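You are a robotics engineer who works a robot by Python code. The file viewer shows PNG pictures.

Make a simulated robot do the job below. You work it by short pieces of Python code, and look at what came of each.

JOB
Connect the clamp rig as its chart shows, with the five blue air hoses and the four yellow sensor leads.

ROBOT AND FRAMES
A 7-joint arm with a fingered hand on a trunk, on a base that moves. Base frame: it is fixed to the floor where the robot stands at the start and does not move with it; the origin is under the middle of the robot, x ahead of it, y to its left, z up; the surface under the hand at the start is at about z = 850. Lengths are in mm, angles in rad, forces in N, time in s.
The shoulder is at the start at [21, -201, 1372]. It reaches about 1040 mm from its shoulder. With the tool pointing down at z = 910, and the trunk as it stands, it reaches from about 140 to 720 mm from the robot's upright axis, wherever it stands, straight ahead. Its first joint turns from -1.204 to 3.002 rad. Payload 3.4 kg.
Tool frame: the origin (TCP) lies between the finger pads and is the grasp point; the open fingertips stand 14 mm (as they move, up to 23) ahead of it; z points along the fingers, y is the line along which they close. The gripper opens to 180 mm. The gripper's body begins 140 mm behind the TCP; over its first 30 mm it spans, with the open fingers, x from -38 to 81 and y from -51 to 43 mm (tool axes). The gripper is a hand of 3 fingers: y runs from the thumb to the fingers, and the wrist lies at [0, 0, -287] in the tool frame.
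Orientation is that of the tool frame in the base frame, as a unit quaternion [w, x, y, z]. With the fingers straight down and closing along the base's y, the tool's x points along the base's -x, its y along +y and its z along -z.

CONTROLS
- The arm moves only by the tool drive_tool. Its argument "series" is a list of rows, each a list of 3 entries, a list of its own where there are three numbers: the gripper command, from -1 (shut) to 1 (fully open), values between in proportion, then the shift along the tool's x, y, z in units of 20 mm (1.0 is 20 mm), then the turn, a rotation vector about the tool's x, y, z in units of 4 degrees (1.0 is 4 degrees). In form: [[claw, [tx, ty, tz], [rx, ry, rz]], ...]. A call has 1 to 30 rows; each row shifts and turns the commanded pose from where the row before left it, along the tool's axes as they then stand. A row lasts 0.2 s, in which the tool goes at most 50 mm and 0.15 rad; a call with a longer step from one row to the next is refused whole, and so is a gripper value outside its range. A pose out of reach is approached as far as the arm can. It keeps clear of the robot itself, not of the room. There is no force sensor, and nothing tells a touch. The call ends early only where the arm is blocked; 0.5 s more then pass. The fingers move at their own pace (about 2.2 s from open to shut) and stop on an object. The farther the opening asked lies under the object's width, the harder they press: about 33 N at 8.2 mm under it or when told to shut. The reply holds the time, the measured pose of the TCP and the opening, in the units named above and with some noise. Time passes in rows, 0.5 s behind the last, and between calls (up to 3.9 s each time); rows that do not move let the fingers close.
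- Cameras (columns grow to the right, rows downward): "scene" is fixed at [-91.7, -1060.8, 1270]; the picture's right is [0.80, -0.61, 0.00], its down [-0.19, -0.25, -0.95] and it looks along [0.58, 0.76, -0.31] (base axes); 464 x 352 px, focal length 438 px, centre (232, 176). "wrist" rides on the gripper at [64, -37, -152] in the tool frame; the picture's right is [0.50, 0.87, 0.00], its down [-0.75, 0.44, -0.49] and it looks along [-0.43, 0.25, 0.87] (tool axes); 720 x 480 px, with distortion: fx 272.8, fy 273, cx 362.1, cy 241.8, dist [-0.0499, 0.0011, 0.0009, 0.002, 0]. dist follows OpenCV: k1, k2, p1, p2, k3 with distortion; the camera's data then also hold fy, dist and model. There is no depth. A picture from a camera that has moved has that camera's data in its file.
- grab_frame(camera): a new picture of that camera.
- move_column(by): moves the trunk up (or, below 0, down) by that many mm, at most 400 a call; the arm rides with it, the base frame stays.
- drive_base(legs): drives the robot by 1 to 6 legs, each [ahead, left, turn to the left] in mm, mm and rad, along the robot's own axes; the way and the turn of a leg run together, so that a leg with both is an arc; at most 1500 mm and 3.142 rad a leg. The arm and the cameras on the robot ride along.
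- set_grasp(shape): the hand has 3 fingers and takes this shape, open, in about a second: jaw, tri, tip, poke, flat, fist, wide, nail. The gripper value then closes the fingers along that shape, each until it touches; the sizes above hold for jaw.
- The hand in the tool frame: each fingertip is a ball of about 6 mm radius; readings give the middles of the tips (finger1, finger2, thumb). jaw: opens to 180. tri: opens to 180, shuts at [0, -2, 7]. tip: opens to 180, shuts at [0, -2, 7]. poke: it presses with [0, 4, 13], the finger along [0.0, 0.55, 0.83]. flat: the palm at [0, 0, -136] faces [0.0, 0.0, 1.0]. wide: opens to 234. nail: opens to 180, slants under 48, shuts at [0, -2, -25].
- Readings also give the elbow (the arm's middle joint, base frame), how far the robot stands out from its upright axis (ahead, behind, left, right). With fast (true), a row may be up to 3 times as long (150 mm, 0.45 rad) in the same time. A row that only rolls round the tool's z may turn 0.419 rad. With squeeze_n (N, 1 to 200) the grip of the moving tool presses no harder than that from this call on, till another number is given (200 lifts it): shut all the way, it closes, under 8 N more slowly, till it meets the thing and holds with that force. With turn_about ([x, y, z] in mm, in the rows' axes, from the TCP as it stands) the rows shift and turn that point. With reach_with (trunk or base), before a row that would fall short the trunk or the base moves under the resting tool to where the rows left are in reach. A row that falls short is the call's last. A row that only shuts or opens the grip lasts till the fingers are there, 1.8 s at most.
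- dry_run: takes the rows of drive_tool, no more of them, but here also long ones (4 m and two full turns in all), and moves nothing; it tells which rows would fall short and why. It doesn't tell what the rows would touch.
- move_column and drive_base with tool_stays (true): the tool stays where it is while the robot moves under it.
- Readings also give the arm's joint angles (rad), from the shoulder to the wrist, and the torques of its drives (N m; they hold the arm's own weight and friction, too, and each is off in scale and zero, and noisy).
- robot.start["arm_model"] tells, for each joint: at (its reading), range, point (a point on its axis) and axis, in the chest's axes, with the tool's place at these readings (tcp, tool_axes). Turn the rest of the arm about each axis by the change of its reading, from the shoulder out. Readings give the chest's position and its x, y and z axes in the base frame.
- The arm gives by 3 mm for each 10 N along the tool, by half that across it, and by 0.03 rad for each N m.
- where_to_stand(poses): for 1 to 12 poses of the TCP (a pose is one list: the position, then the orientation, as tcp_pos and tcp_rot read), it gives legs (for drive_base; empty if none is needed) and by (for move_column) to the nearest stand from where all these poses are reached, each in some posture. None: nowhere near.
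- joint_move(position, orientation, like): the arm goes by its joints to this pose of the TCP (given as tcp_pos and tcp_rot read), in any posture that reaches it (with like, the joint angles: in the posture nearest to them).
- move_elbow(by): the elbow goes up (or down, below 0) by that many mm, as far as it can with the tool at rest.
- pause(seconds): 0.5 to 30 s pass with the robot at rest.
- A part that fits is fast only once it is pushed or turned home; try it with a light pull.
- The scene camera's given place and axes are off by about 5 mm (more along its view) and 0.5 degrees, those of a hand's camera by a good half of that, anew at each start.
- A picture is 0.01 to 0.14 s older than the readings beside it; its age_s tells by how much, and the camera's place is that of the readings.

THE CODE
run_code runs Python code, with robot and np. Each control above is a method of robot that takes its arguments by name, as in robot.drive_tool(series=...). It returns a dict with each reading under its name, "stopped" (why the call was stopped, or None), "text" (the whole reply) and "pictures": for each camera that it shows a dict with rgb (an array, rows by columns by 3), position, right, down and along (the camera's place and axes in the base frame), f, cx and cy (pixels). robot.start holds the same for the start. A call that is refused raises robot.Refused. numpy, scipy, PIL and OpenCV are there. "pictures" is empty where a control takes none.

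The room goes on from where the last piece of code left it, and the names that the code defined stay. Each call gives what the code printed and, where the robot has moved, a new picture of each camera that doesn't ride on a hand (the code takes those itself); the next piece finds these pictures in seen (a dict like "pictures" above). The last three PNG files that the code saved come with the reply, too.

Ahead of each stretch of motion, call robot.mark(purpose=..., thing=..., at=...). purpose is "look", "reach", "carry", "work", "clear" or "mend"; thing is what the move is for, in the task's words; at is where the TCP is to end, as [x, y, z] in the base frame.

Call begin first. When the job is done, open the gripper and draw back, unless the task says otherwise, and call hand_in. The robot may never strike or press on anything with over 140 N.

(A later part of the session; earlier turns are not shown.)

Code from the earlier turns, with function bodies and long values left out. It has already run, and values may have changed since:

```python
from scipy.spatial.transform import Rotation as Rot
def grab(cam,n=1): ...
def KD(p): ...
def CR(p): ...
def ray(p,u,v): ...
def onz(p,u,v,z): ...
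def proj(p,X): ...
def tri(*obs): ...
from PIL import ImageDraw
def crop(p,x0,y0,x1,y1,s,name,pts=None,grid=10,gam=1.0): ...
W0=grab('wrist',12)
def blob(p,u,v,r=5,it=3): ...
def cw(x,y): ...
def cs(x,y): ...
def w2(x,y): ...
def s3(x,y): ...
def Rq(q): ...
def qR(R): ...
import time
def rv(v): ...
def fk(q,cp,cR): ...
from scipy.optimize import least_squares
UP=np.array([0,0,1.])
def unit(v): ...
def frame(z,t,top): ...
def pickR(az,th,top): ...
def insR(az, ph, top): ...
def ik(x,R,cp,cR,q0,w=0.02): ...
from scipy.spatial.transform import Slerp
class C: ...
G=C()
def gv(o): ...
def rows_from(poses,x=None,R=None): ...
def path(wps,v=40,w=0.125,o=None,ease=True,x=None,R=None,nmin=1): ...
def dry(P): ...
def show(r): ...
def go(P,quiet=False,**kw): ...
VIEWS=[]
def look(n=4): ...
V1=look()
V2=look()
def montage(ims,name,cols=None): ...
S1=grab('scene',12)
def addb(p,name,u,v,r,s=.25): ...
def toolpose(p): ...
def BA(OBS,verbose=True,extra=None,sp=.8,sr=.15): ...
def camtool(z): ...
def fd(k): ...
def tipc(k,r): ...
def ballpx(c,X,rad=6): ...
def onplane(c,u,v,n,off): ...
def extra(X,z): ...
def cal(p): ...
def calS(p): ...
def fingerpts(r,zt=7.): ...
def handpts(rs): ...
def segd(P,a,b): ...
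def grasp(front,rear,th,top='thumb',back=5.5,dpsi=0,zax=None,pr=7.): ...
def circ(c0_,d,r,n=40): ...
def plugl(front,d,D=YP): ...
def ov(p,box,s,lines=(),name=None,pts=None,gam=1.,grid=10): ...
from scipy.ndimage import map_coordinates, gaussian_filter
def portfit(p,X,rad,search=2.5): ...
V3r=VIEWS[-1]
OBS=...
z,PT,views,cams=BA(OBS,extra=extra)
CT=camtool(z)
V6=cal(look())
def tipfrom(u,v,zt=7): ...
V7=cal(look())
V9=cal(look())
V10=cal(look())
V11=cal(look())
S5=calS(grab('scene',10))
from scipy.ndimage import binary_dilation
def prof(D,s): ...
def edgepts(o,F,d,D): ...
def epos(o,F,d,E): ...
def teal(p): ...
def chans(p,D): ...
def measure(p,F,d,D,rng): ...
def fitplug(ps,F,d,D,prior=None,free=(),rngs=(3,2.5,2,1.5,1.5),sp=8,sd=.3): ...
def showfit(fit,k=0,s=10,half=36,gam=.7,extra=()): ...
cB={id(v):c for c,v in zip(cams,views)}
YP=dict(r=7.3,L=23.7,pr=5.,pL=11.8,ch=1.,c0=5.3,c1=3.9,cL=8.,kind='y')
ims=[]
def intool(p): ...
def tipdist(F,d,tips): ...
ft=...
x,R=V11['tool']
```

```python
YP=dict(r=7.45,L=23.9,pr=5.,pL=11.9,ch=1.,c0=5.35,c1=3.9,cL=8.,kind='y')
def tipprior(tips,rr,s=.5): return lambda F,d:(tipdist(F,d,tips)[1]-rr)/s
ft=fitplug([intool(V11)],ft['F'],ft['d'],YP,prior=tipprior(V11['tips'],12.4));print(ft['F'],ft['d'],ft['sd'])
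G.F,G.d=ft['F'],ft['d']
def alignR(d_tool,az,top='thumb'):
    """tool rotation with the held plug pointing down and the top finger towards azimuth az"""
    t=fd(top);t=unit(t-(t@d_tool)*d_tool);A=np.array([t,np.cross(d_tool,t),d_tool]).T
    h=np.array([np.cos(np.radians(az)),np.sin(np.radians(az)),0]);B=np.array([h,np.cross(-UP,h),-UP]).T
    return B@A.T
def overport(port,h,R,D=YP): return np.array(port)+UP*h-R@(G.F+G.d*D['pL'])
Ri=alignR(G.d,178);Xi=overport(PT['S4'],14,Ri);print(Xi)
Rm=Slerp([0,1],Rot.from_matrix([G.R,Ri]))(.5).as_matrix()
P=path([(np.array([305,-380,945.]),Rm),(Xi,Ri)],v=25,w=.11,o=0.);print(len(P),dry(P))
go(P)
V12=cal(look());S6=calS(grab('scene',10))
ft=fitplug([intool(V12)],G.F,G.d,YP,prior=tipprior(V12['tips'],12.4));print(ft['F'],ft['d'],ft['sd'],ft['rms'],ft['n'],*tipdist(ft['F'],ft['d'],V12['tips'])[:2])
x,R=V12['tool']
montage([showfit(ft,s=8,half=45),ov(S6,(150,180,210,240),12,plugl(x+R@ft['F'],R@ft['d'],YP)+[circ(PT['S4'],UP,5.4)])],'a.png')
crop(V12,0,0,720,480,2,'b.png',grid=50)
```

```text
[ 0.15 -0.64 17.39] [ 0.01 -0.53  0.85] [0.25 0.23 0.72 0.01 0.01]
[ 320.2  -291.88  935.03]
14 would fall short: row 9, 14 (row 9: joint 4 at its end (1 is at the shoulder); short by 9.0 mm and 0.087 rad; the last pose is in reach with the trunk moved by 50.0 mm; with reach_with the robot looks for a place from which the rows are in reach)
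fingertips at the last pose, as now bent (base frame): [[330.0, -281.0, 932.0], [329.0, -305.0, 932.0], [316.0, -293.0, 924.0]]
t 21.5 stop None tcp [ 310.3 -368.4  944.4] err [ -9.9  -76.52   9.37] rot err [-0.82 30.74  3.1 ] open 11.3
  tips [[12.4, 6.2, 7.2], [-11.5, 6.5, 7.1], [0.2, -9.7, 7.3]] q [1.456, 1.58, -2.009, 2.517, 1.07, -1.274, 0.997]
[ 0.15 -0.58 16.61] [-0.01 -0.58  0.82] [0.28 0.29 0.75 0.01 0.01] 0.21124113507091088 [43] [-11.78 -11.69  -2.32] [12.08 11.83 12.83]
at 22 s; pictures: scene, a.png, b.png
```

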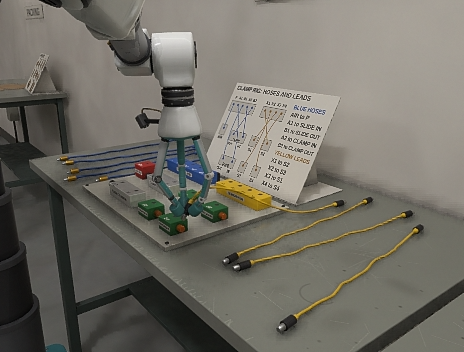

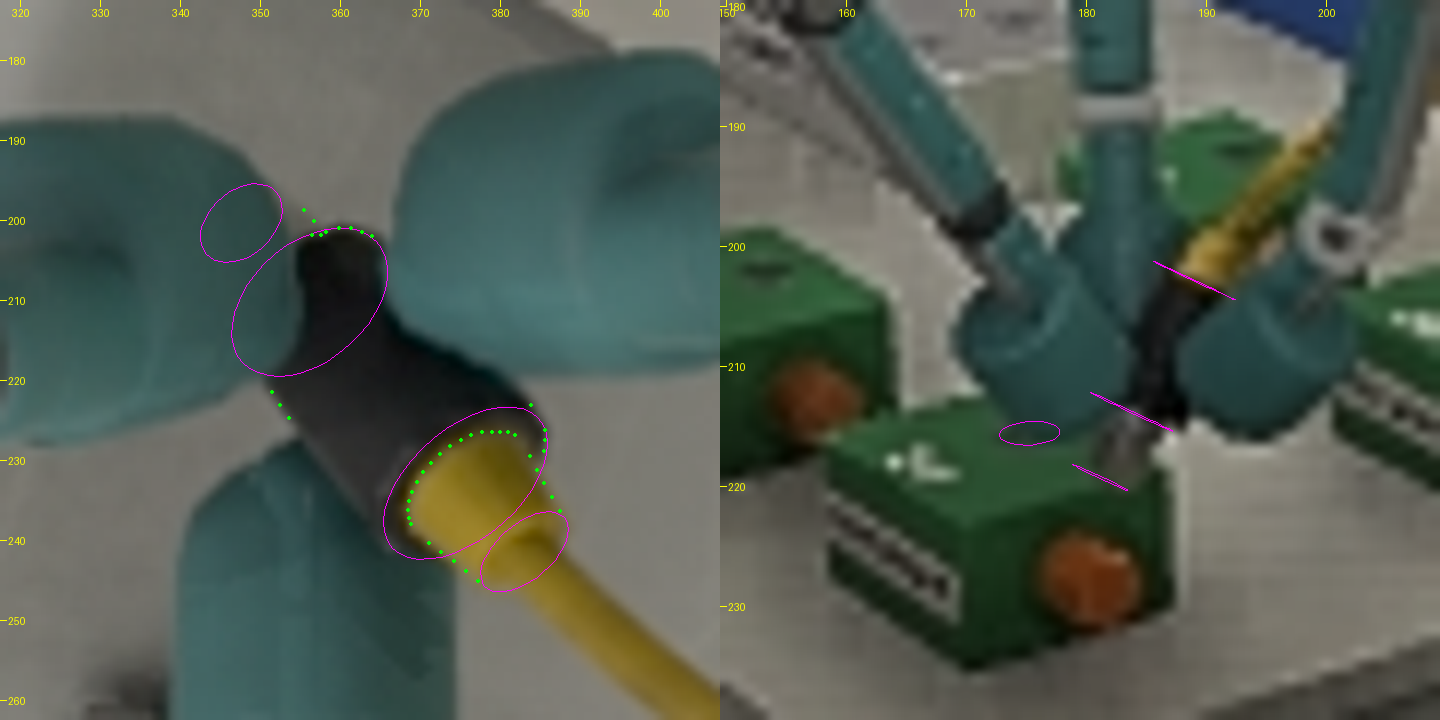

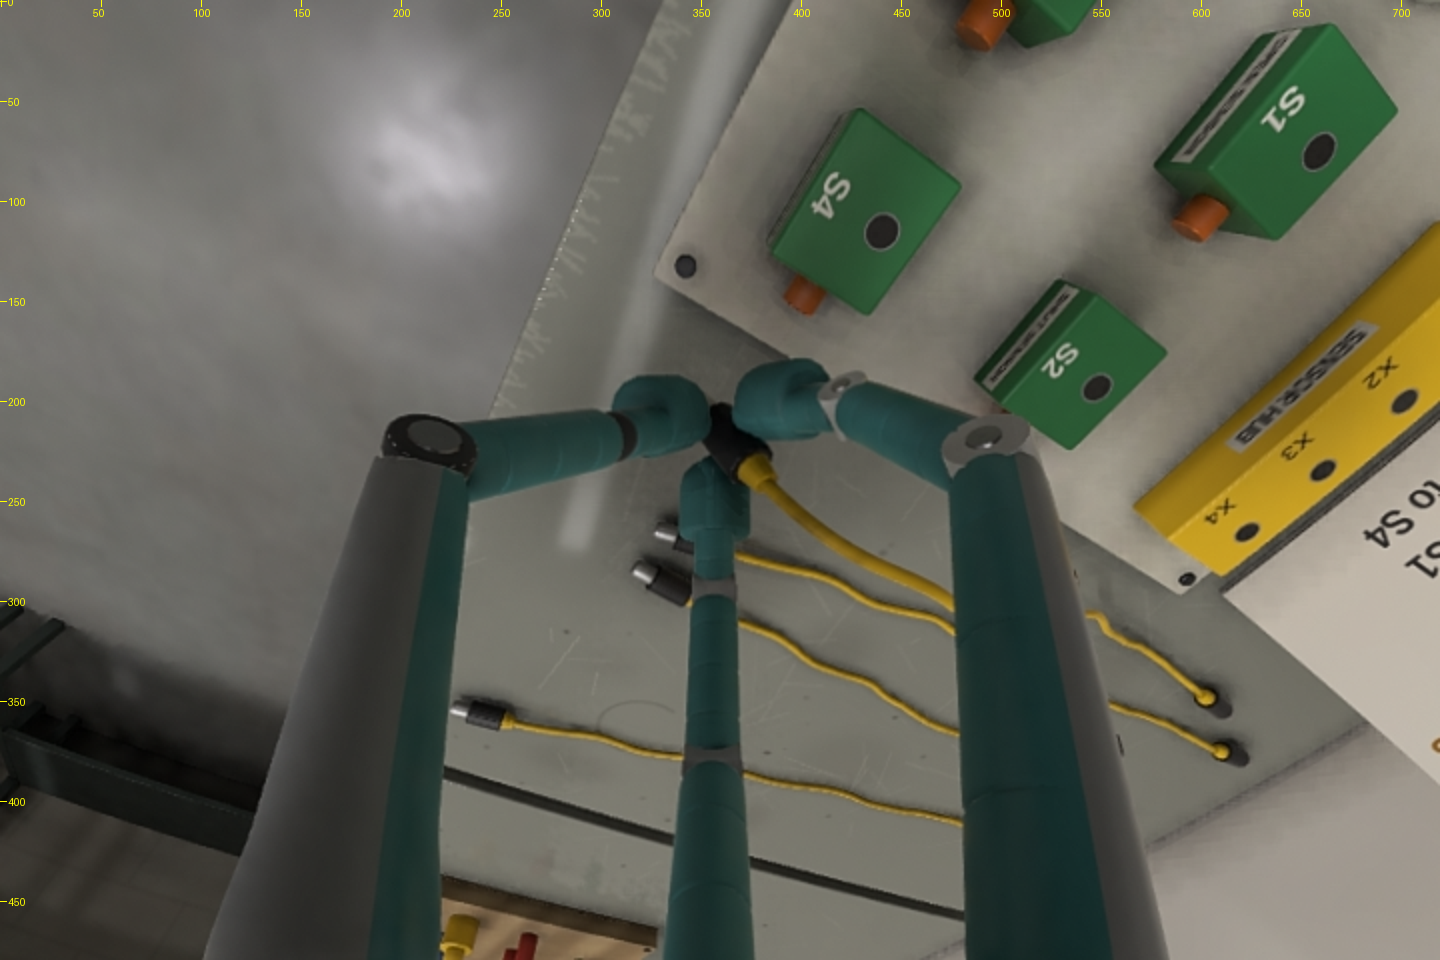

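```python
KEY='fingertips at the last pose, as now bent (base frame)'
def drytips(shift):
    r=robot.dry_run(series=[[gv(G.o),[float(t)/20 for t in shift],[0,0,0]]]);return np.array(r[KEY])
def sync():
    rng=np.random.default_rng(0);S=[];Y=[]
    for i in range(14):
        s=unit(rng.normal(size=3))*rng.uniform(1500,3000);S.append(s);Y.append(drytips(s).mean(0))
    S=np.array(S);Y=np.array(Y);r,_=Rot.align_vectors(Y-Y.mean(0),S-S.mean(0));R=r.as_matrix()
    x=(Y-S@R.T).mean(0)-R@np.mean(G.last['fingertips'],0);return x,R,np.abs(Y-S@R.T-(Y-S@R.T).mean(0)).max()
x,R,e=sync();print(x,e,G.last['tcp_pos'],np.degrees(Rot.from_matrix(R@Rq(G.last['tcp_rot']).T).as_rotvec()),P[8][0],np.degrees(Rot.from_matrix(R@P[8][1].T).as_rotvec()))
print(G.last['text'])
G.x,G.R=x,R
_go=go
def go(P,check=True,**kw):
    if check and 'reach_with' not in kw:
        t=dry(P)
        if not t.startswith('every row'): raise RuntimeError(t)
    r=_go(P,**kw)
    if r['stopped'] or np.linalg.norm(np.array(r['tcp_pos'])-G.x)>8:
        print('RESYNC',r['text'][:400]);G.x,G.R,_=sync()
    return r
```

```text
Traceback (most recent call last):
  File "code29", line 11, in <module>
    x,R,e=sync();print(x,e,G.last['tcp_pos'],np.degrees(Rot.from_matrix(R@Rq(G.last['tcp_rot']).T).as_rotvec()),P[8][0],np.degrees(Rot.from_matrix(R@P[8][1].T).as_rotvec()))
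          ~~~~^^
  File "code29", line 8, in sync
    s=unit(rng.normal(size=3))*rng.uniform(1500,3000);S.append(s);Y.append(drytips(s).mean(0))
                                                                           ~~~~~~~^^^
  File "code29", line 4, in drytips
    r=robot.dry_run(series=[[gv(G.o),[float(t)/20 for t in shift],[0,0,0]]]);return np.array(r[KEY])
Refused: 116.2209557300924 is not a number from -75 to 75
at 22 s; pictures: scene
```

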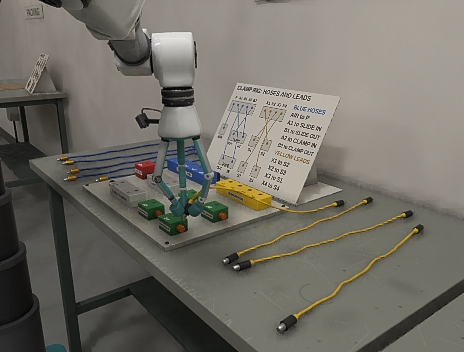

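```python
def sync():
    rng=np.random.default_rng(0);S=[];Y=[]
    for i in range(10):
        s=unit(rng.normal(size=3))*rng.uniform(300,600);S.append(s);Y.append(drytips(s).mean(0))
    S=np.array(S);Y=np.array(Y);r,_=Rot.align_vectors(Y-Y.mean(0),S-S.mean(0));R=r.as_matrix()
    x=(Y-S@R.T).mean(0)-R@np.mean(G.last['fingertips'],0);return x,R,np.abs(Y-S@R.T-(Y-S@R.T).mean(0)).max()
t0=time.time();x,R,e=sync();print(time.time()-t0,x,e,G.last['tcp_pos'],np.degrees(Rot.from_matrix(R@Rq(G.last['tcp_rot']).T).as_rotvec()),P[8][0],np.degrees(Rot.from_matrix(R@P[8][1].T).as_rotvec()))
print(G.last['text'])
G.x,G.R=x,R
_go=go
def go(P,check=True,**kw):
    if check and 'reach_with' not in kw:
        t=dry(P)
        if not t.startswith('every row'): raise RuntimeError(t)
    r=_go(P,**kw)
    if r['stopped'] or np.linalg.norm(np.array(r['tcp_pos'])-G.x)>8:
        print('RESYNC',r['text'][:400]);G.x,G.R,_=sync()
    return r
def chest(): return np.array(G.last['chest position']),np.array(G.last['chest axes']).T
cp,cR=chest();qn=np.array(G.last['joint angles'])
for az in(180,200):
  for sh in([0,0,60],[-80,0,0],[0,100,0],[-40,0,60]):
    R=alignR(G.d,az);q,e,ea,Pp=ik(overport(PT['S4'],14,R),R,cp+sh,cR,qn);print(az,sh,q,round(e,1),round(ea,1),Pp[3].round())
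```

```text
2.023350477218628 [ 308.88 -367.96  944.74] 0.24907484231528088 [310.3, -368.4, 944.4] [-0.37  0.    0.12] [ 309.27 -357.8   944.71] [-0.17  4.52  0.4 ]
time_s: 21.5
tcp_pos: [310.3, -368.4, 944.4]
tcp_rot: [0.015, 0.698, 0.716, -0.002]
opening: 11.3
shape: jaw
fingertips: [[12.4, 6.2, 7.2], [-11.5, 6.5, 7.1], [0.2, -9.7, 7.3]]
joint angles: [1.456, 1.58, -2.009, 2.517, 1.07, -1.274, 0.997]
joint torques: [5.59, 1.52, 6.21, 3.99, -0.68, 0.05, -0.05]
elbow: [44.5, -584.5, 1359.0]
out of reach, approached as far as the arm can: row 9 (row 9: joint 4 at its end (1 is at the shoulder); short by 9.0 mm and 0.087 rad)
joints allow a turn about the tool's z of: [1.92, -3.84]
trunk travel left (down, up): [-477.0, 65.0]
robot x, y, heading: [-1.0, 1.3, 0.003]
stands out: [355.0, 256.0, 238.0, 666.0]
chest position: [2.8, -6.5, 1372.4]
chest axes: [[1.0, 0.0, -0.0033], [0.0, 1.0, 0.0057], [0.0033, -0.0057, 1.0]]
180 [0, 0, 60] [ 0.36  1.45 -1.62  2.43 -0.3  -1.01  1.74] 0.0 0.0 [  47. -578. 1360.]
180 [-80, 0, 0] [ 0.69  1.45 -1.61  2.49  0.1  -1.05  1.53] 0.0 0.0 [ -10. -577. 1311.]
180 [0, 100, 0] [ 0.25  1.83 -1.45  2.42 -0.33 -0.62  1.87] 0.0 0.0 [   8. -479. 1441.]
180 [-40, 0, 60] [ 0.46  1.41 -1.61  2.39 -0.15 -1.    1.66] 0.0 0.0 [  22. -574. 1349.]
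200 [0, 0, 60] [ 0.38  1.58 -1.61  2.35 -0.33 -0.62  1.51] 0.0 0.0 [  31. -584. 1406.]
200 [-80, 0, 0] [ 0.67  1.57 -1.57  2.43  0.22 -0.7   1.13] 0.0 0.0 [ -39. -584. 1348.]
200 [0, 100, 0] [ 0.44  1.89 -1.57  2.28 -0.42 -0.23  1.66] 0.0 0.0 [ -16. -475. 1454.]
200 [-40, 0, 60] [ 0.49  1.53 -1.61  2.32 -0.13 -0.62  1.37] 0.0 0.0 [   3. -582. 1389.]
at 22 s; pictures: scene
```

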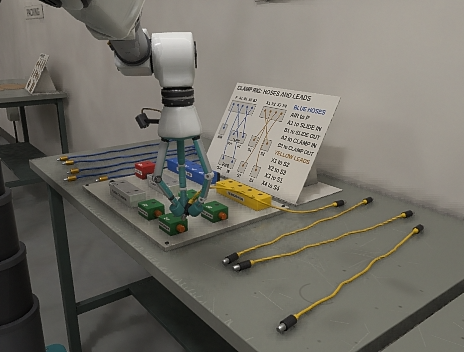

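```python
r=robot.move_column(by=62,tool_stays=True);G.last=r;print(r['text']);x,R,e=sync();print(x-G.x,np.degrees(Rot.from_matrix(R@G.R.T).as_rotvec()));G.x,G.R=x,R
G.F,G.d=ft['F'],ft['d']
Ri=alignR(G.d,183);Xi=overport(PT['S4'],14,Ri)
P=path([(Xi,Ri)],v=22,w=.11,o=0.);print(len(P))
go(P)
def inhand(V,D=YP,rr=12.3,verbose=True):
    ft=fitplug([intool(V)],G.F,G.d,D,prior=tipprior(V['tips'],rr))
    if verbose:print('F',ft['F'],'d',ft['d'],'tilt',np.degrees(np.arccos(ft['d'][2])).round(1),'sd',ft['sd'],'rms',round(ft['rms'],2),ft['n'],*tipdist(ft['F'],ft['d'],V['tips'])[:2])
    return ft
V13=cal(look());S6=calS(grab('scene',10));ft=inhand(V13)
x,R=V13['tool']
montage([showfit(ft,s=8,half=45,extra=[(circ(PT['S4'],UP,5.4)-x)@R]),ov(S6,(150,180,210,240),12,plugl(x+R@ft['F'],R@ft['d'],YP)+[circ(PT['S4'],UP,5.4)])],'a.png')
crop(V13,0,0,720,480,2,'b.png',grid=50)
```

```text
time_s: 23.0
tcp_pos: [308.6, -367.4, 944.4]
tcp_rot: [0.017, 0.698, 0.716, -0.004]
opening: 11.3
shape: jaw
fingertips: [[12.4, 6.2, 7.2], [-11.5, 6.5, 7.1], [0.2, -9.7, 7.3]]
joint angles: [1.477, 1.494, -2.224, 2.421, 0.922, -1.131, 1.065]
joint torques: [7.09, 1.5, 5.77, 4.34, -0.67, 0.03, -0.11]
elbow: [73.1, -583.7, 1404.0]
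trunk travel left (down, up): [-539.0, 3.0]
robot x, y, heading: [-0.9, 1.3, 0.003]
stands out: [354.0, 256.0, 238.0, 665.0]
chest position: [2.0, -8.2, 1428.2]
chest axes: [[1.0, 0.0, -0.0008], [0.0, 1.0, 0.0056], [0.0008, -0.0056, 1.0]]
[ 0.34 -0.27  0.1 ] [ 0.02  0.   -0.  ]
7
t 25.8 stop None tcp [ 317.3 -293.3  934.1] err [-2.4  -0.21  0.31] rot err [0.11 0.34 0.12] open 11.3
  tips [[12.4, 6.2, 7.2], [-11.5, 6.5, 7.1], [0.2, -9.7, 7.3]] q [1.026, 1.471, -2.351, 2.4, -0.461, -0.932, 1.871]
F [ 0.22 -0.62 16.41] d [-0.01 -0.59  0.81] tilt 36.2 sd [0.25 0.23 0.73 0.01 0.01] rms 0.18 [40] [-11.55 -11.64  -1.99] [12.1  11.81 12.71]
at 26 s; pictures: scene, a.png, b.png
```

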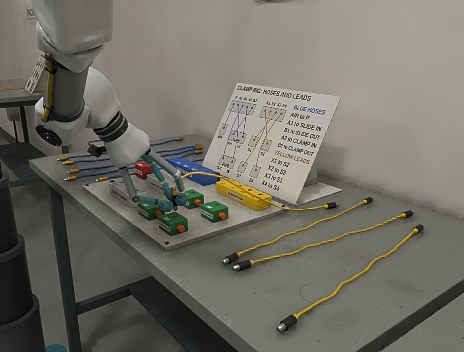

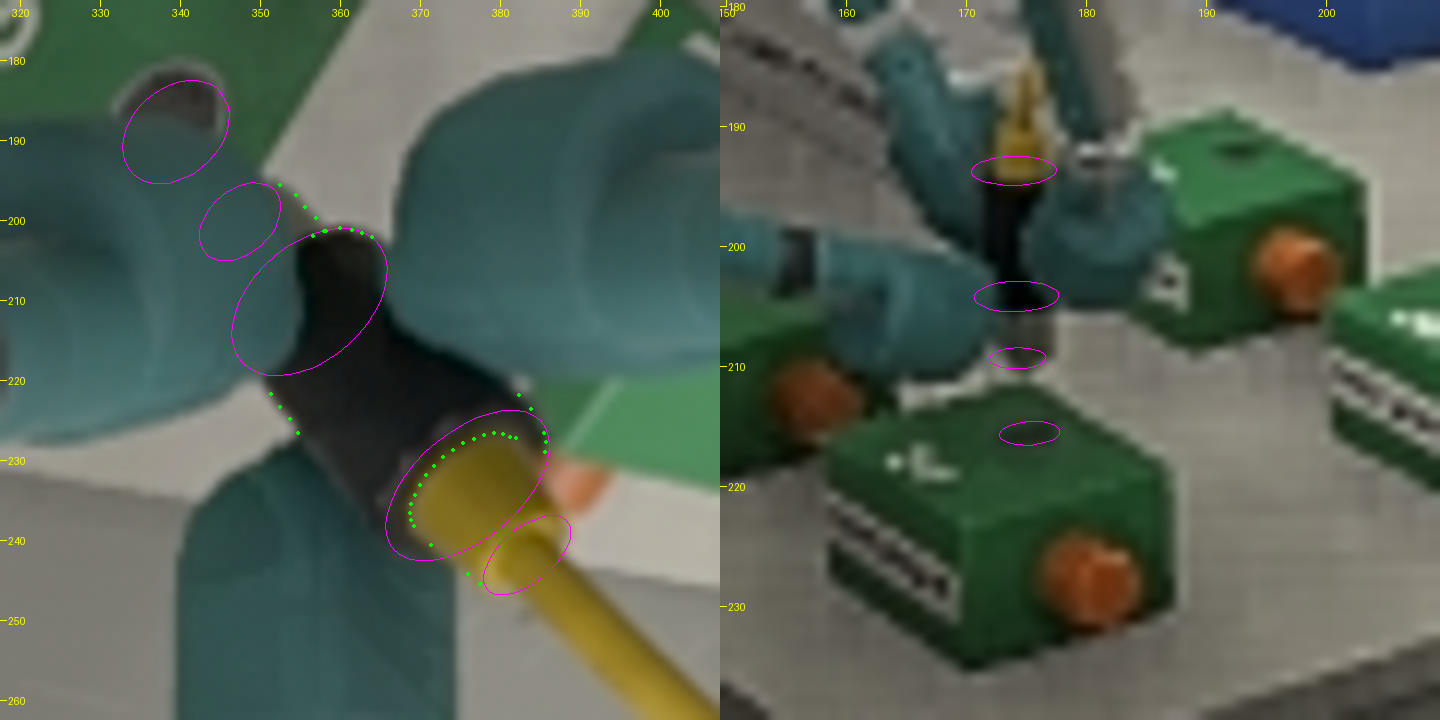

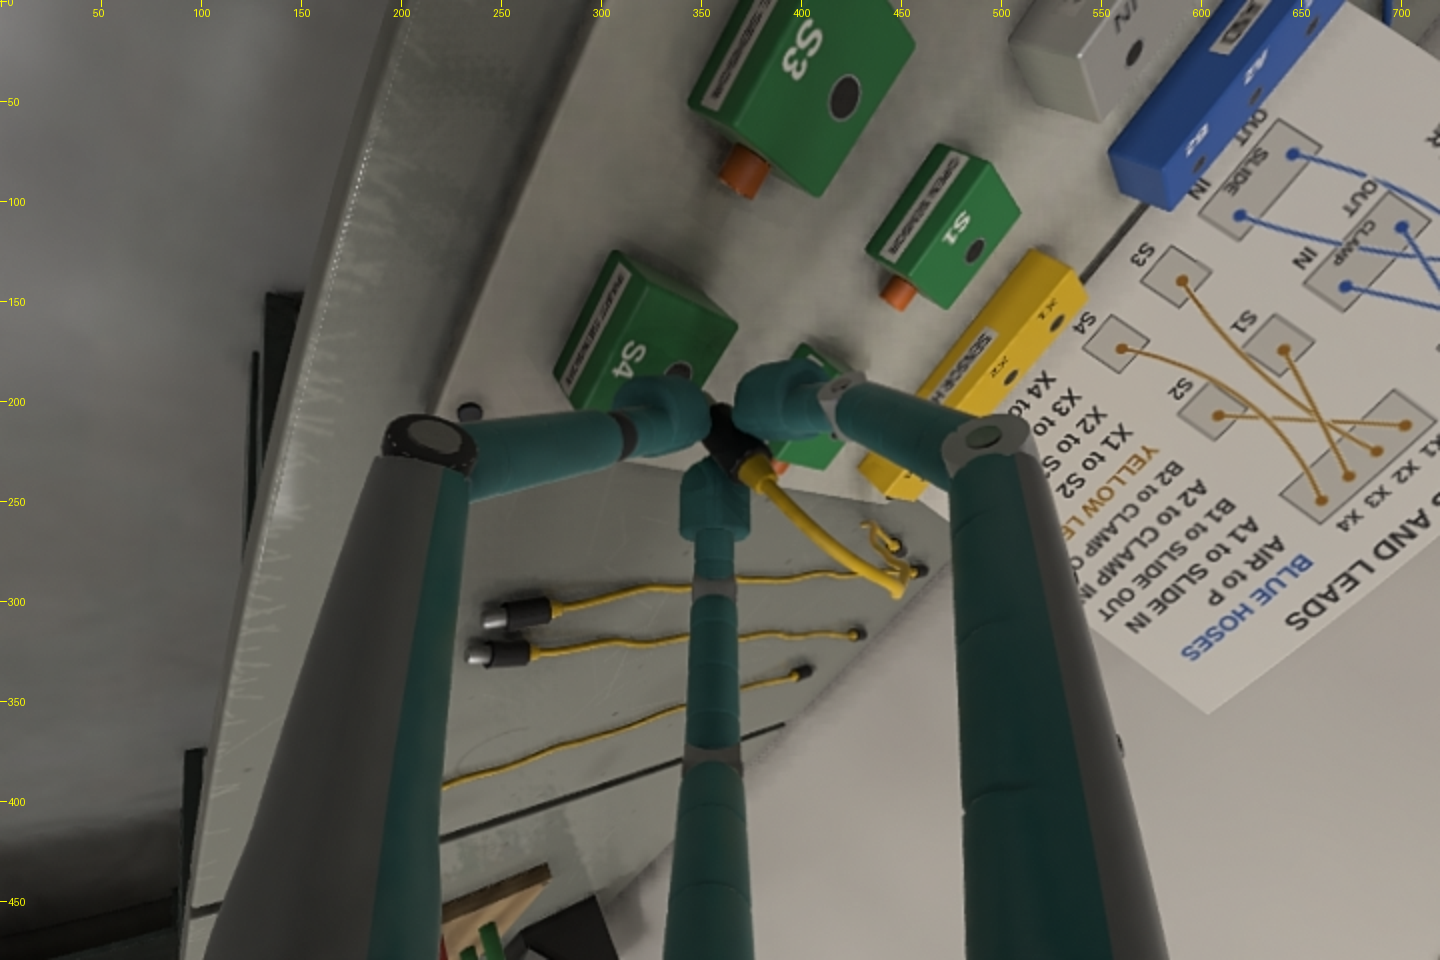

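```python
YPORT=['S1','S2','S3','S4','X1','X2','X3','X4']
def detect(V,names,search=3,verbose=True):
    out=[];tm=teal(V)
    for k in names:
        rad=5.4 if k in YPORT else G.brad
        c=(PT[k]-V['position'])@CR(V)
        if c[2]<40 or np.hypot(c[0],c[1])/c[2]>1.8:continue
        u=proj(V,PT[k])[0]
        if not(6<u[0]<714 and 6<u[1]<474):continue
        try:f=portfit(V,PT[k],rad,search)
        except Exception as e:f=None
        if f is None:continue
        px=c[2]/273
        ok=abs(f[1]-rad)<.35+.5*px and f[2]<.12+.2*px and f[3]>=40
        if verbose:print(k,f[0],'r %.2f rms %.2f n %d'%f[1:4],f[4]-PT[k],ok)
        if ok:out.append((k,f[0]))
    return out
G.brad=4.3
for V in(V6,V12,V13):
    raw=[v for v in VIEWS if v['rgb'] is V['rgb']][0]
    for k,u in detect(V,YPORT+['SI','CI','CO'],4):OBS.append((raw,k,*u,.2))
    print()
montage([crop(V13,545,5,590,45,10,None),crop(V13,580,0,680,100,6,None),crop(V13,325,172,355,200,16,None)],'a.png')
```

```text
S4 [640.31  57.99] r 5.44 rms 0.05 n 48 [-0.93 -0.14  0.  ] True

S1 [659.12  75.54] r 5.27 rms 0.07 n 48 [-1.78  1.04  0.  ] True
S2 [548.06 193.61] r 5.16 rms 0.06 n 48 [-1.71  1.16  0.  ] True
S4 [440.58 115.55] r 5.30 rms 0.08 n 48 [-1.86  0.98  0.  ] True
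X2 [701.87 200.36] r 5.51 rms 0.06 n 48 [-1.59  1.04  0.  ] True
X3 [661.03 234.89] r 5.44 rms 0.09 n 48 [-1.69  1.07  0.  ] True
X4 [623.1  265.79] r 5.39 rms 0.07 n 48 [-1.51  1.25  0.  ] True

S1 [487.   125.16] r 4.96 rms 0.10 n 48 [-2.5  0.3  0. ] True
S3 [421.92  48.63] r 5.22 rms 0.08 n 48 [-1.86  0.3   0.  ] True
S4 [338.36 187.7 ] r 5.32 rms 0.12 n 22 [-1.69  0.7   0.  ] False
X1 [528.01 161.16] r 5.06 rms 0.22 n 48 [-3.5   0.07  0.  ] True
X2 [504.99 188.28] r 5.15 rms 0.26 n 48 [-3.11  0.39  0.  ] True
CI [566.72  26.15] r 4.25 rms 0.09 n 48 [-3.15 -0.9   0.  ] True
at 26 s; pictures: a.png
```

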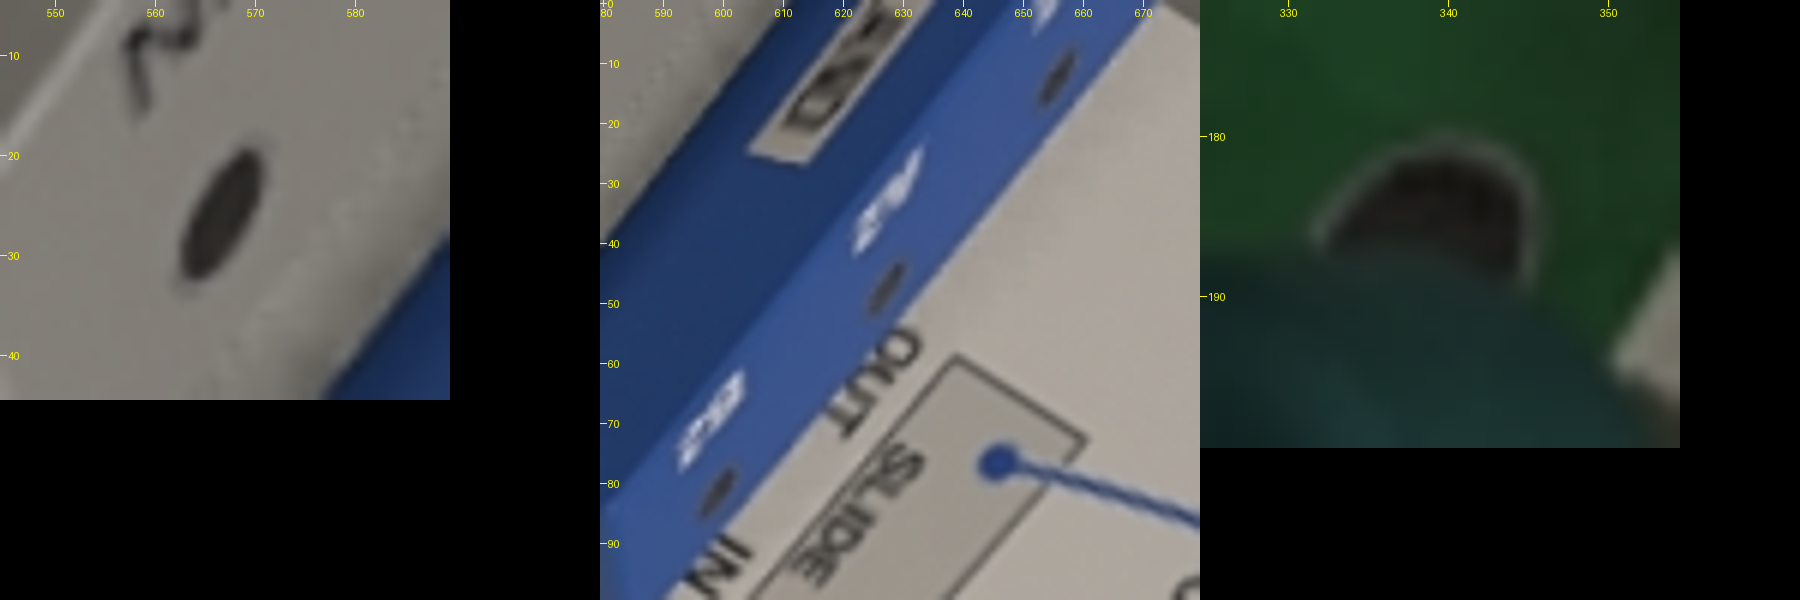

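```python
def rawof(V): return [v for v in VIEWS if v['rgb'] is V['rgb']][0]
r13=rawof(V13)
OBS+=[(r13,'S4',338.4,187.6,.4),(r13,'B2',599.2,81.7,.4),(r13,'A2',627.3,47.6,.4),(r13,'B1',655.8,12.2,.4)]
for k,a in[('B2',(709,1118)),('A2',(777,1147)),('B1',(841,1175))]:addb(W0,k,*cw(*a),3,.4)
OBS=[o for o in OBS if not o[1].endswith('_')]
def extra(X,z):
    c=camtool(z);r=[]
    for rr,f2top,f2u,thr,f1l in[(26,243.4,356.6,330.2,384.3),(96,317.7,357.3,219.3,494.3)]:
        b=ballpx(c,tipc('f2',rr));r+=[(b[:,1].min()-f2top)/.7,(b[:,0].mean()-f2u)/.4]
        r+=[(ballpx(c,tipc('thumb',rr))[:,0].max()-thr)/.8,(ballpx(c,tipc('f1',rr))[:,0].min()-f1l)/.8]
    r+=[(proj(c,tipc('thumb',26))[0,1]-197.7)/1.5,(proj(c,tipc('f1',26))[0,1]-197.7)/1.5]
    n=np.cross(fd('f2'),[0,0,1.])
    for u,v in[(356.8,307),(355.6,389)]:
        P=onplane(c,u,v,fd('f2'),45);r.append((P@n)/.3)
    s=[X[k][2] for k in YPORT];r+=list((np.array(s)-np.mean(s))/.15)
    s=[X[k][2] for k in X if k in('SI','SO','CI','CO')];r+=list((np.array(s)-np.mean(s))/.15)
    s=[X[k][2] for k in X if k in('P','A1','A2','B1','B2')];r+=list((np.array(s)-np.mean(s))/.15)
    return np.array(r)
PTold=dict(PT)
t0=time.time();z,PT,views,cams=BA(OBS,extra=extra);print(time.time()-t0)
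CT=camtool(z);sc=[c for c in cams if 'dist' not in c][0];SC={k:sc[k] for k in('position','right','down','along')}
for c,v in zip(cams,views):
    if 'tool' in c:print(c['tool'][0]-v['cmd'][0],np.degrees(Rot.from_matrix(c['tool'][1]@v['cmd'][1].T).as_rotvec()))
c13=[c for c,v in zip(cams,views) if v is r13][0];x,R=c13['tool'];ft=inhand(V13)
pin=x+R@(ft['F']+ft['d']*YP['pL']);print('pin-port',pin-PT['S4'],'dir',R@ft['d'])
S6=calS(S6);ov(S6,(160,185,190,222),28,plugl(x+R@ft['F'],R@ft['d'],YP)+[circ(PT['S4'],UP,5.4)],'a.png',gam=.6,grid=2)
```

```text
cost 10.938608966655632 n 57
wrist [-1.02  3.12  1.63 -0.31 -0.02 -0.26] [0.48 0.41 0.46 0.1  0.09 0.13] scene [-4.49 -6.74  1.26 -0.21  0.12  0.62]
[[ 0.2   0.47 -0.19 -0.02 -0.03  0.  ]
 [-0.63 -0.07  0.32  0.04  0.05 -0.01]
 [ 0.01  0.15 -0.06 -0.01  0.02 -0.03]
 [-0.53 -0.2  -0.02  0.01 -0.03  0.07]
 [ 0.33  0.24  0.02  0.   -0.   -0.02]
 [ 0.87 -0.49 -0.22 -0.06  0.04 -0.01]
 [-0.11  0.03  0.13  0.06 -0.03 -0.03]]
S4 [ 328.03 -291.73  892.97] [0.5  0.54 0.7 ]
S3 [ 326.07 -191.5   892.99] [0.67 0.74 0.71]
S2 [ 438.25 -289.51  892.96] [0.66 0.61 0.72]
S1 [ 436.41 -189.27  893.  ] [0.76 0.79 0.71]
X4 [ 563.7  -297.08  892.98] [0.98 0.8  0.72]
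X3 [ 563.03 -256.98  892.98] [0.97 0.83 0.72]
X2 [ 562.24 -216.85  892.99] [1.01 0.89 0.72]
X1 [ 561.44 -176.74  892.99] [1.07 0.99 0.72]
SI [ 324.25 -100.96  896.99] [0.99 1.38 0.93]
CI [434.66 -98.91 896.99] [1.19 1.16 0.91]
CO [432.95 -18.34 896.98] [1.31 1.73 0.93]
scr1 [ 277.79 -341.96  863.97] [0.54 0.49 0.81]
scr2 [ 605.13 -336.64  866.72] [1.65 1.3  1.59]
B2 [559.86 -71.01 896.82] [1.72 1.46 1.03]
A2 [559.13 -30.73 896.81] [1.78 1.62 1.03]
B1 [558.01   9.5  896.81] [1.85 1.8  1.04]
27.325841188430786
[ 0.   -1.83  0.51] [-0.02 -0.03  0.  ]
[-0.7  -0.09  2.79] [-0.22 -0.13  0.26]
[-0.66 -0.68  1.96] [-0.07  0.16  0.1 ]
[-2.14 -0.87  1.91] [-0.06 -0.03 -0.01]
[-1.41 -0.55  0.89] [ 0.06 -0.14 -0.12]
[-12.32 -75.8   10.93] [-0.99 30.86  3.01]
[-1.49 -0.3   1.13] [ 0.09  0.31 -0.01]
F [ 0.21 -0.57 16.35] d [-0.01 -0.59  0.81] tilt 36.1 sd [0.25 0.23 0.73 0.01 0.01] rms 0.18 [40] [-11.46 -11.56  -1.93] [12.11 11.79 12.7 ]
pin-port [-1.17 -0.56 16.35] dir [-0.02  0.01 -1.  ]
at 26 s; pictures: a.png
```

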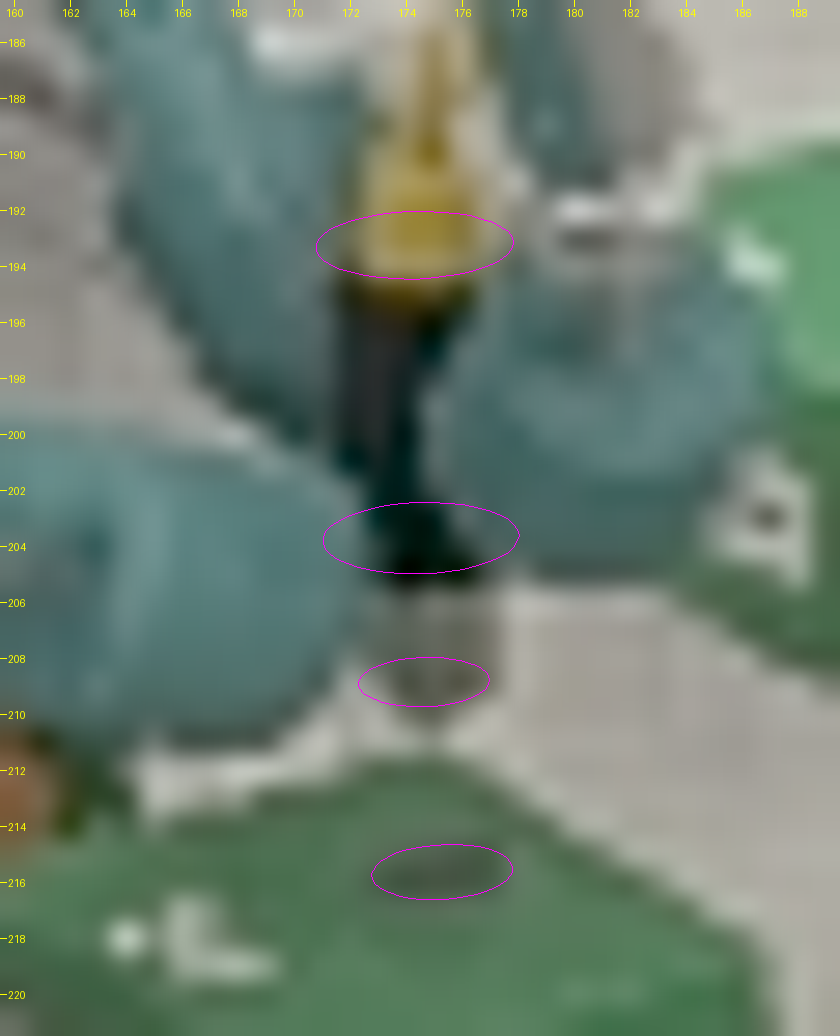

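```python
G.off=np.array([-1.3,-.5,1.3])
def locate(V,names=None,verbose=False,search=3,more=()):
    """refine the tool pose of a wrist view on the known ports"""
    raw=rawof(V);x0,R0_=toolpose(raw);xc,Rc=raw['cmd']
    ob=detect(V,names or [k for k in PT if not k.startswith('scr')],search,verbose)+list(more)
    def cam(e):
        q={k:v for k,v in V.items() if k!='_c'};x=x0+e[:3];R=rv(np.radians(e[3:]))@R0_;q['tool']=(x,R);q['position']=x+R@CT['position'];q['right'],q['down'],q['along']=(R@CR(CT)).T;return q
    def f(e):
        r=[e[:3]/.9,e[3:]/.15]
        if ob:r.append(((proj(cam(e),[PT[k] for k,_ in ob])-np.array([u for _,u in ob]))/.25).ravel())
        return np.concatenate(r)
    s=least_squares(f,np.zeros(6),loss='soft_l1');q=cam(s.x)
    print('locate',[k for k,_ in ob],'rms px %.2f'%(np.sqrt(np.mean(s.fun[6:]**2))*.25 if ob else 0),'tool-cmd',q['tool'][0]-xc,np.degrees(Rot.from_matrix(q['tool'][1]@Rc.T).as_rotvec()))
    return q
def status(port,D=YP,name='a.png',rr=12.3,scene=True):
    V=locate(cal(look()));ft=inhand(V,D,rr);x,R=V['tool'];pin=x+R@(ft['F']+ft['d']*D['pL']);print('pin-port',pin-PT[port],'dir',R@ft['d'])
    ims=[showfit(ft,s=8,half=45,extra=[(circ(PT[port],UP,D['pr']+.4)-x)@R])]
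    if scene:
        S=calS(grab('scene',8));u=proj(S,PT[port])[0];ims.append(ov(S,(u[0]-18,u[1]-26,u[0]+18,u[1]+10),20,plugl(x+R@ft['F'],R@ft['d'],D),gam=.6,grid=5))
    montage(ims,name);G.V,G.ft,G.pin=V,ft,pin;return V,ft,pin
G.F,G.d=ft['F'],ft['d']
robot.mark(purpose='work',thing='yellow sensor lead (first) into S4',at=(G.x-UP*26).tolist())
c=np.array([.7,.9,0])
go([(G.x+c-UP*h,G.R,0.) for h in(5,10,13.5,16,18)])
status('S4');
```

```text
t 27.4 stop None tcp [ 318.9 -292.   917.1] err [-1.5   0.19  1.31] rot err [0.06 0.24 0.02] open 11.5
  tips [[12.2, 7.2, 6.9], [-11.5, 6.5, 7.1], [-0.1, -8.4, 6.8]] q [0.876, 1.442, -2.217, 2.361, -0.478, -0.934, 1.888]
locate ['S3', 'S2', 'S1', 'X2', 'X1', 'CI', 'B2', 'A2', 'B1'] rms px 0.15 tool-cmd [-1.75  0.53  1.36] [ 0.04  0.25 -0.02]
F [-0.48 -0.16 16.51] d [-0.03 -0.6   0.8 ] tilt 37.1 sd [0.26 0.26 0.59 0.01 0.02] rms 0.23 [41] [-12.45 -11.22  -2.79] [12.35 11.33 12.43]
pin-port [-0.42  0.22 -1.32] dir [-0.03 -0.01 -1.  ]
at 27 s; pictures: scene, a.png
```

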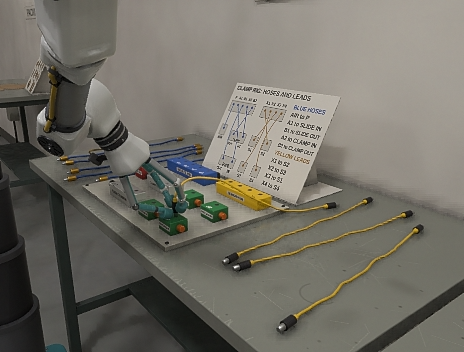

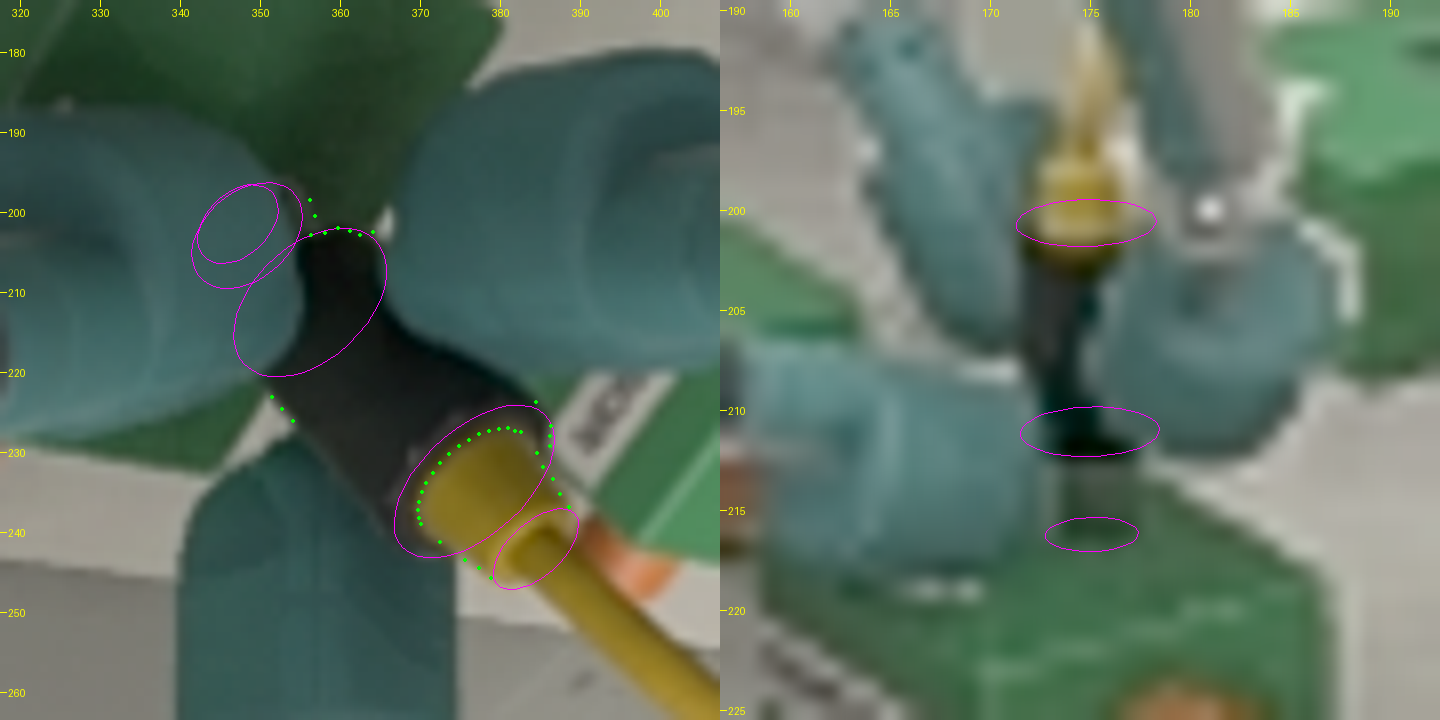

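```python
go([(G.x-UP*h,G.R,0.) for h in(1.5,3)])
status('S4');print(G.last['joint torques'],G.log[-2][3]['joint torques'])
```

```text
t 28.2 stop None tcp [ 320.6 -291.1  914.4] err [0.2  1.09 1.61] rot err [0.11 0.19 0.12] open 11.7
  tips [[12.2, 7.2, 6.9], [-11.6, 7.9, 7.3], [-0.1, -8.4, 6.8]] q [0.873, 1.435, -2.215, 2.354, -0.482, -0.934, 1.895]
locate ['S3', 'S2', 'S1', 'X2', 'X1', 'CI', 'B2', 'A2', 'B1'] rms px 0.15 tool-cmd [-1.8   1.02  2.27] [0.05 0.2  0.03]
F [-1.    0.23 15.69] d [-0.06 -0.62  0.78] tilt 38.8 sd [0.26 0.27 0.57 0.01 0.02] rms 0.23 [42] [-11.95 -10.73  -1.6 ] [12.55 11.25 12.32]
pin-port [-0.86 -0.19 -2.49] dir [-0.06 -0.04 -1.  ]
[2.93, 7.94, 1.9, 5.64, -0.35, 0.17, 0.02] [3.26, 8.44, 2.58, 6.32, -0.66, 0.14, -0.05]
at 29 s; pictures: scene, a.png
```

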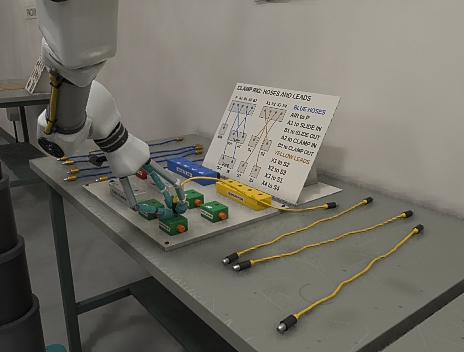

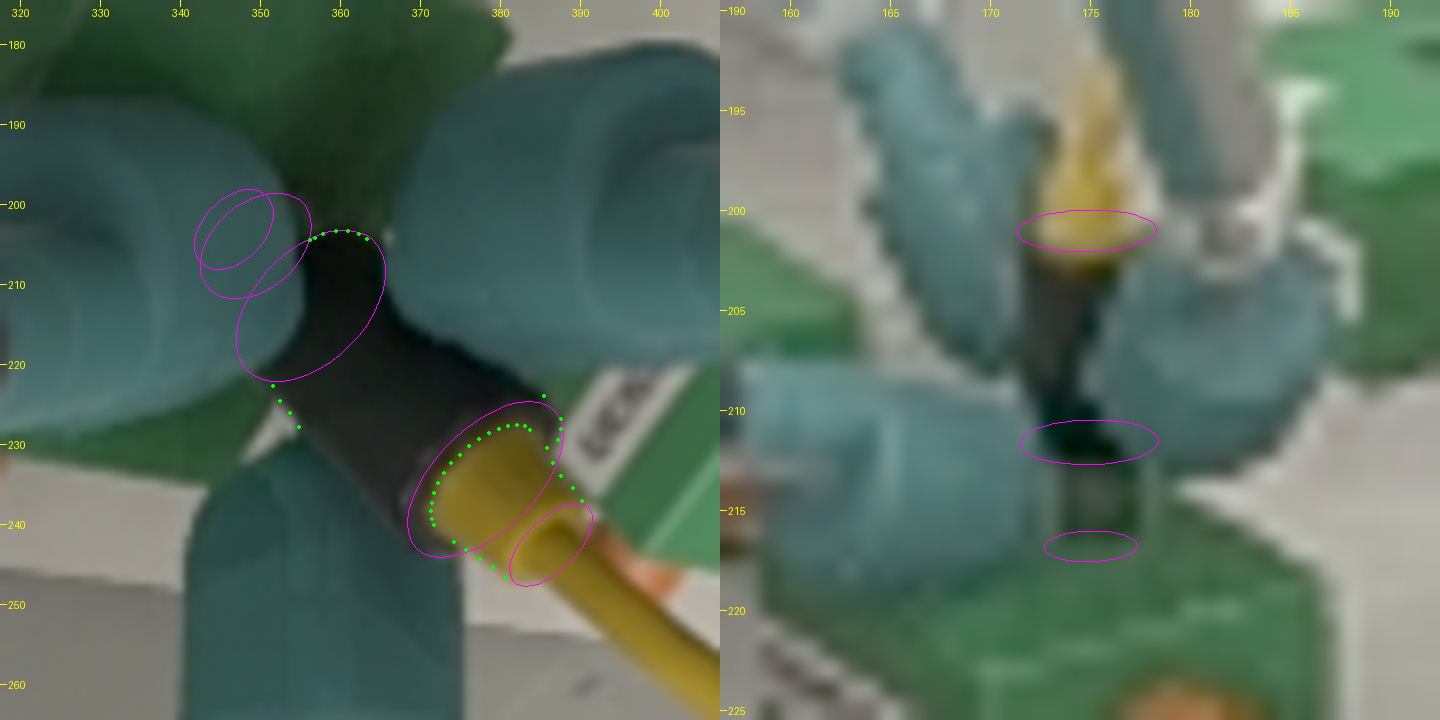

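```python
Va=cal(VIEWS[-2]);Vb=grab('wrist',16);Sb=calS(grab('scene',24))
montage([crop(V13,335,180,375,220,16,None,gam=.45,grid=5),crop(Va,335,180,375,220,16,None,gam=.45,grid=5),crop(Vb,335,180,375,220,16,None,gam=.45,grid=5)],'a.png')
montage([crop(calS(S1),165,205,187,222,36,None,gam=.5,grid=2),crop(Sb,165,205,187,222,36,None,gam=.5,grid=2)],'b.png')
crop(V6,615,38,665,80,20,'c.png',gam=.4)
```

```text
at 29 s; pictures: a.png, b.png, c.png
```

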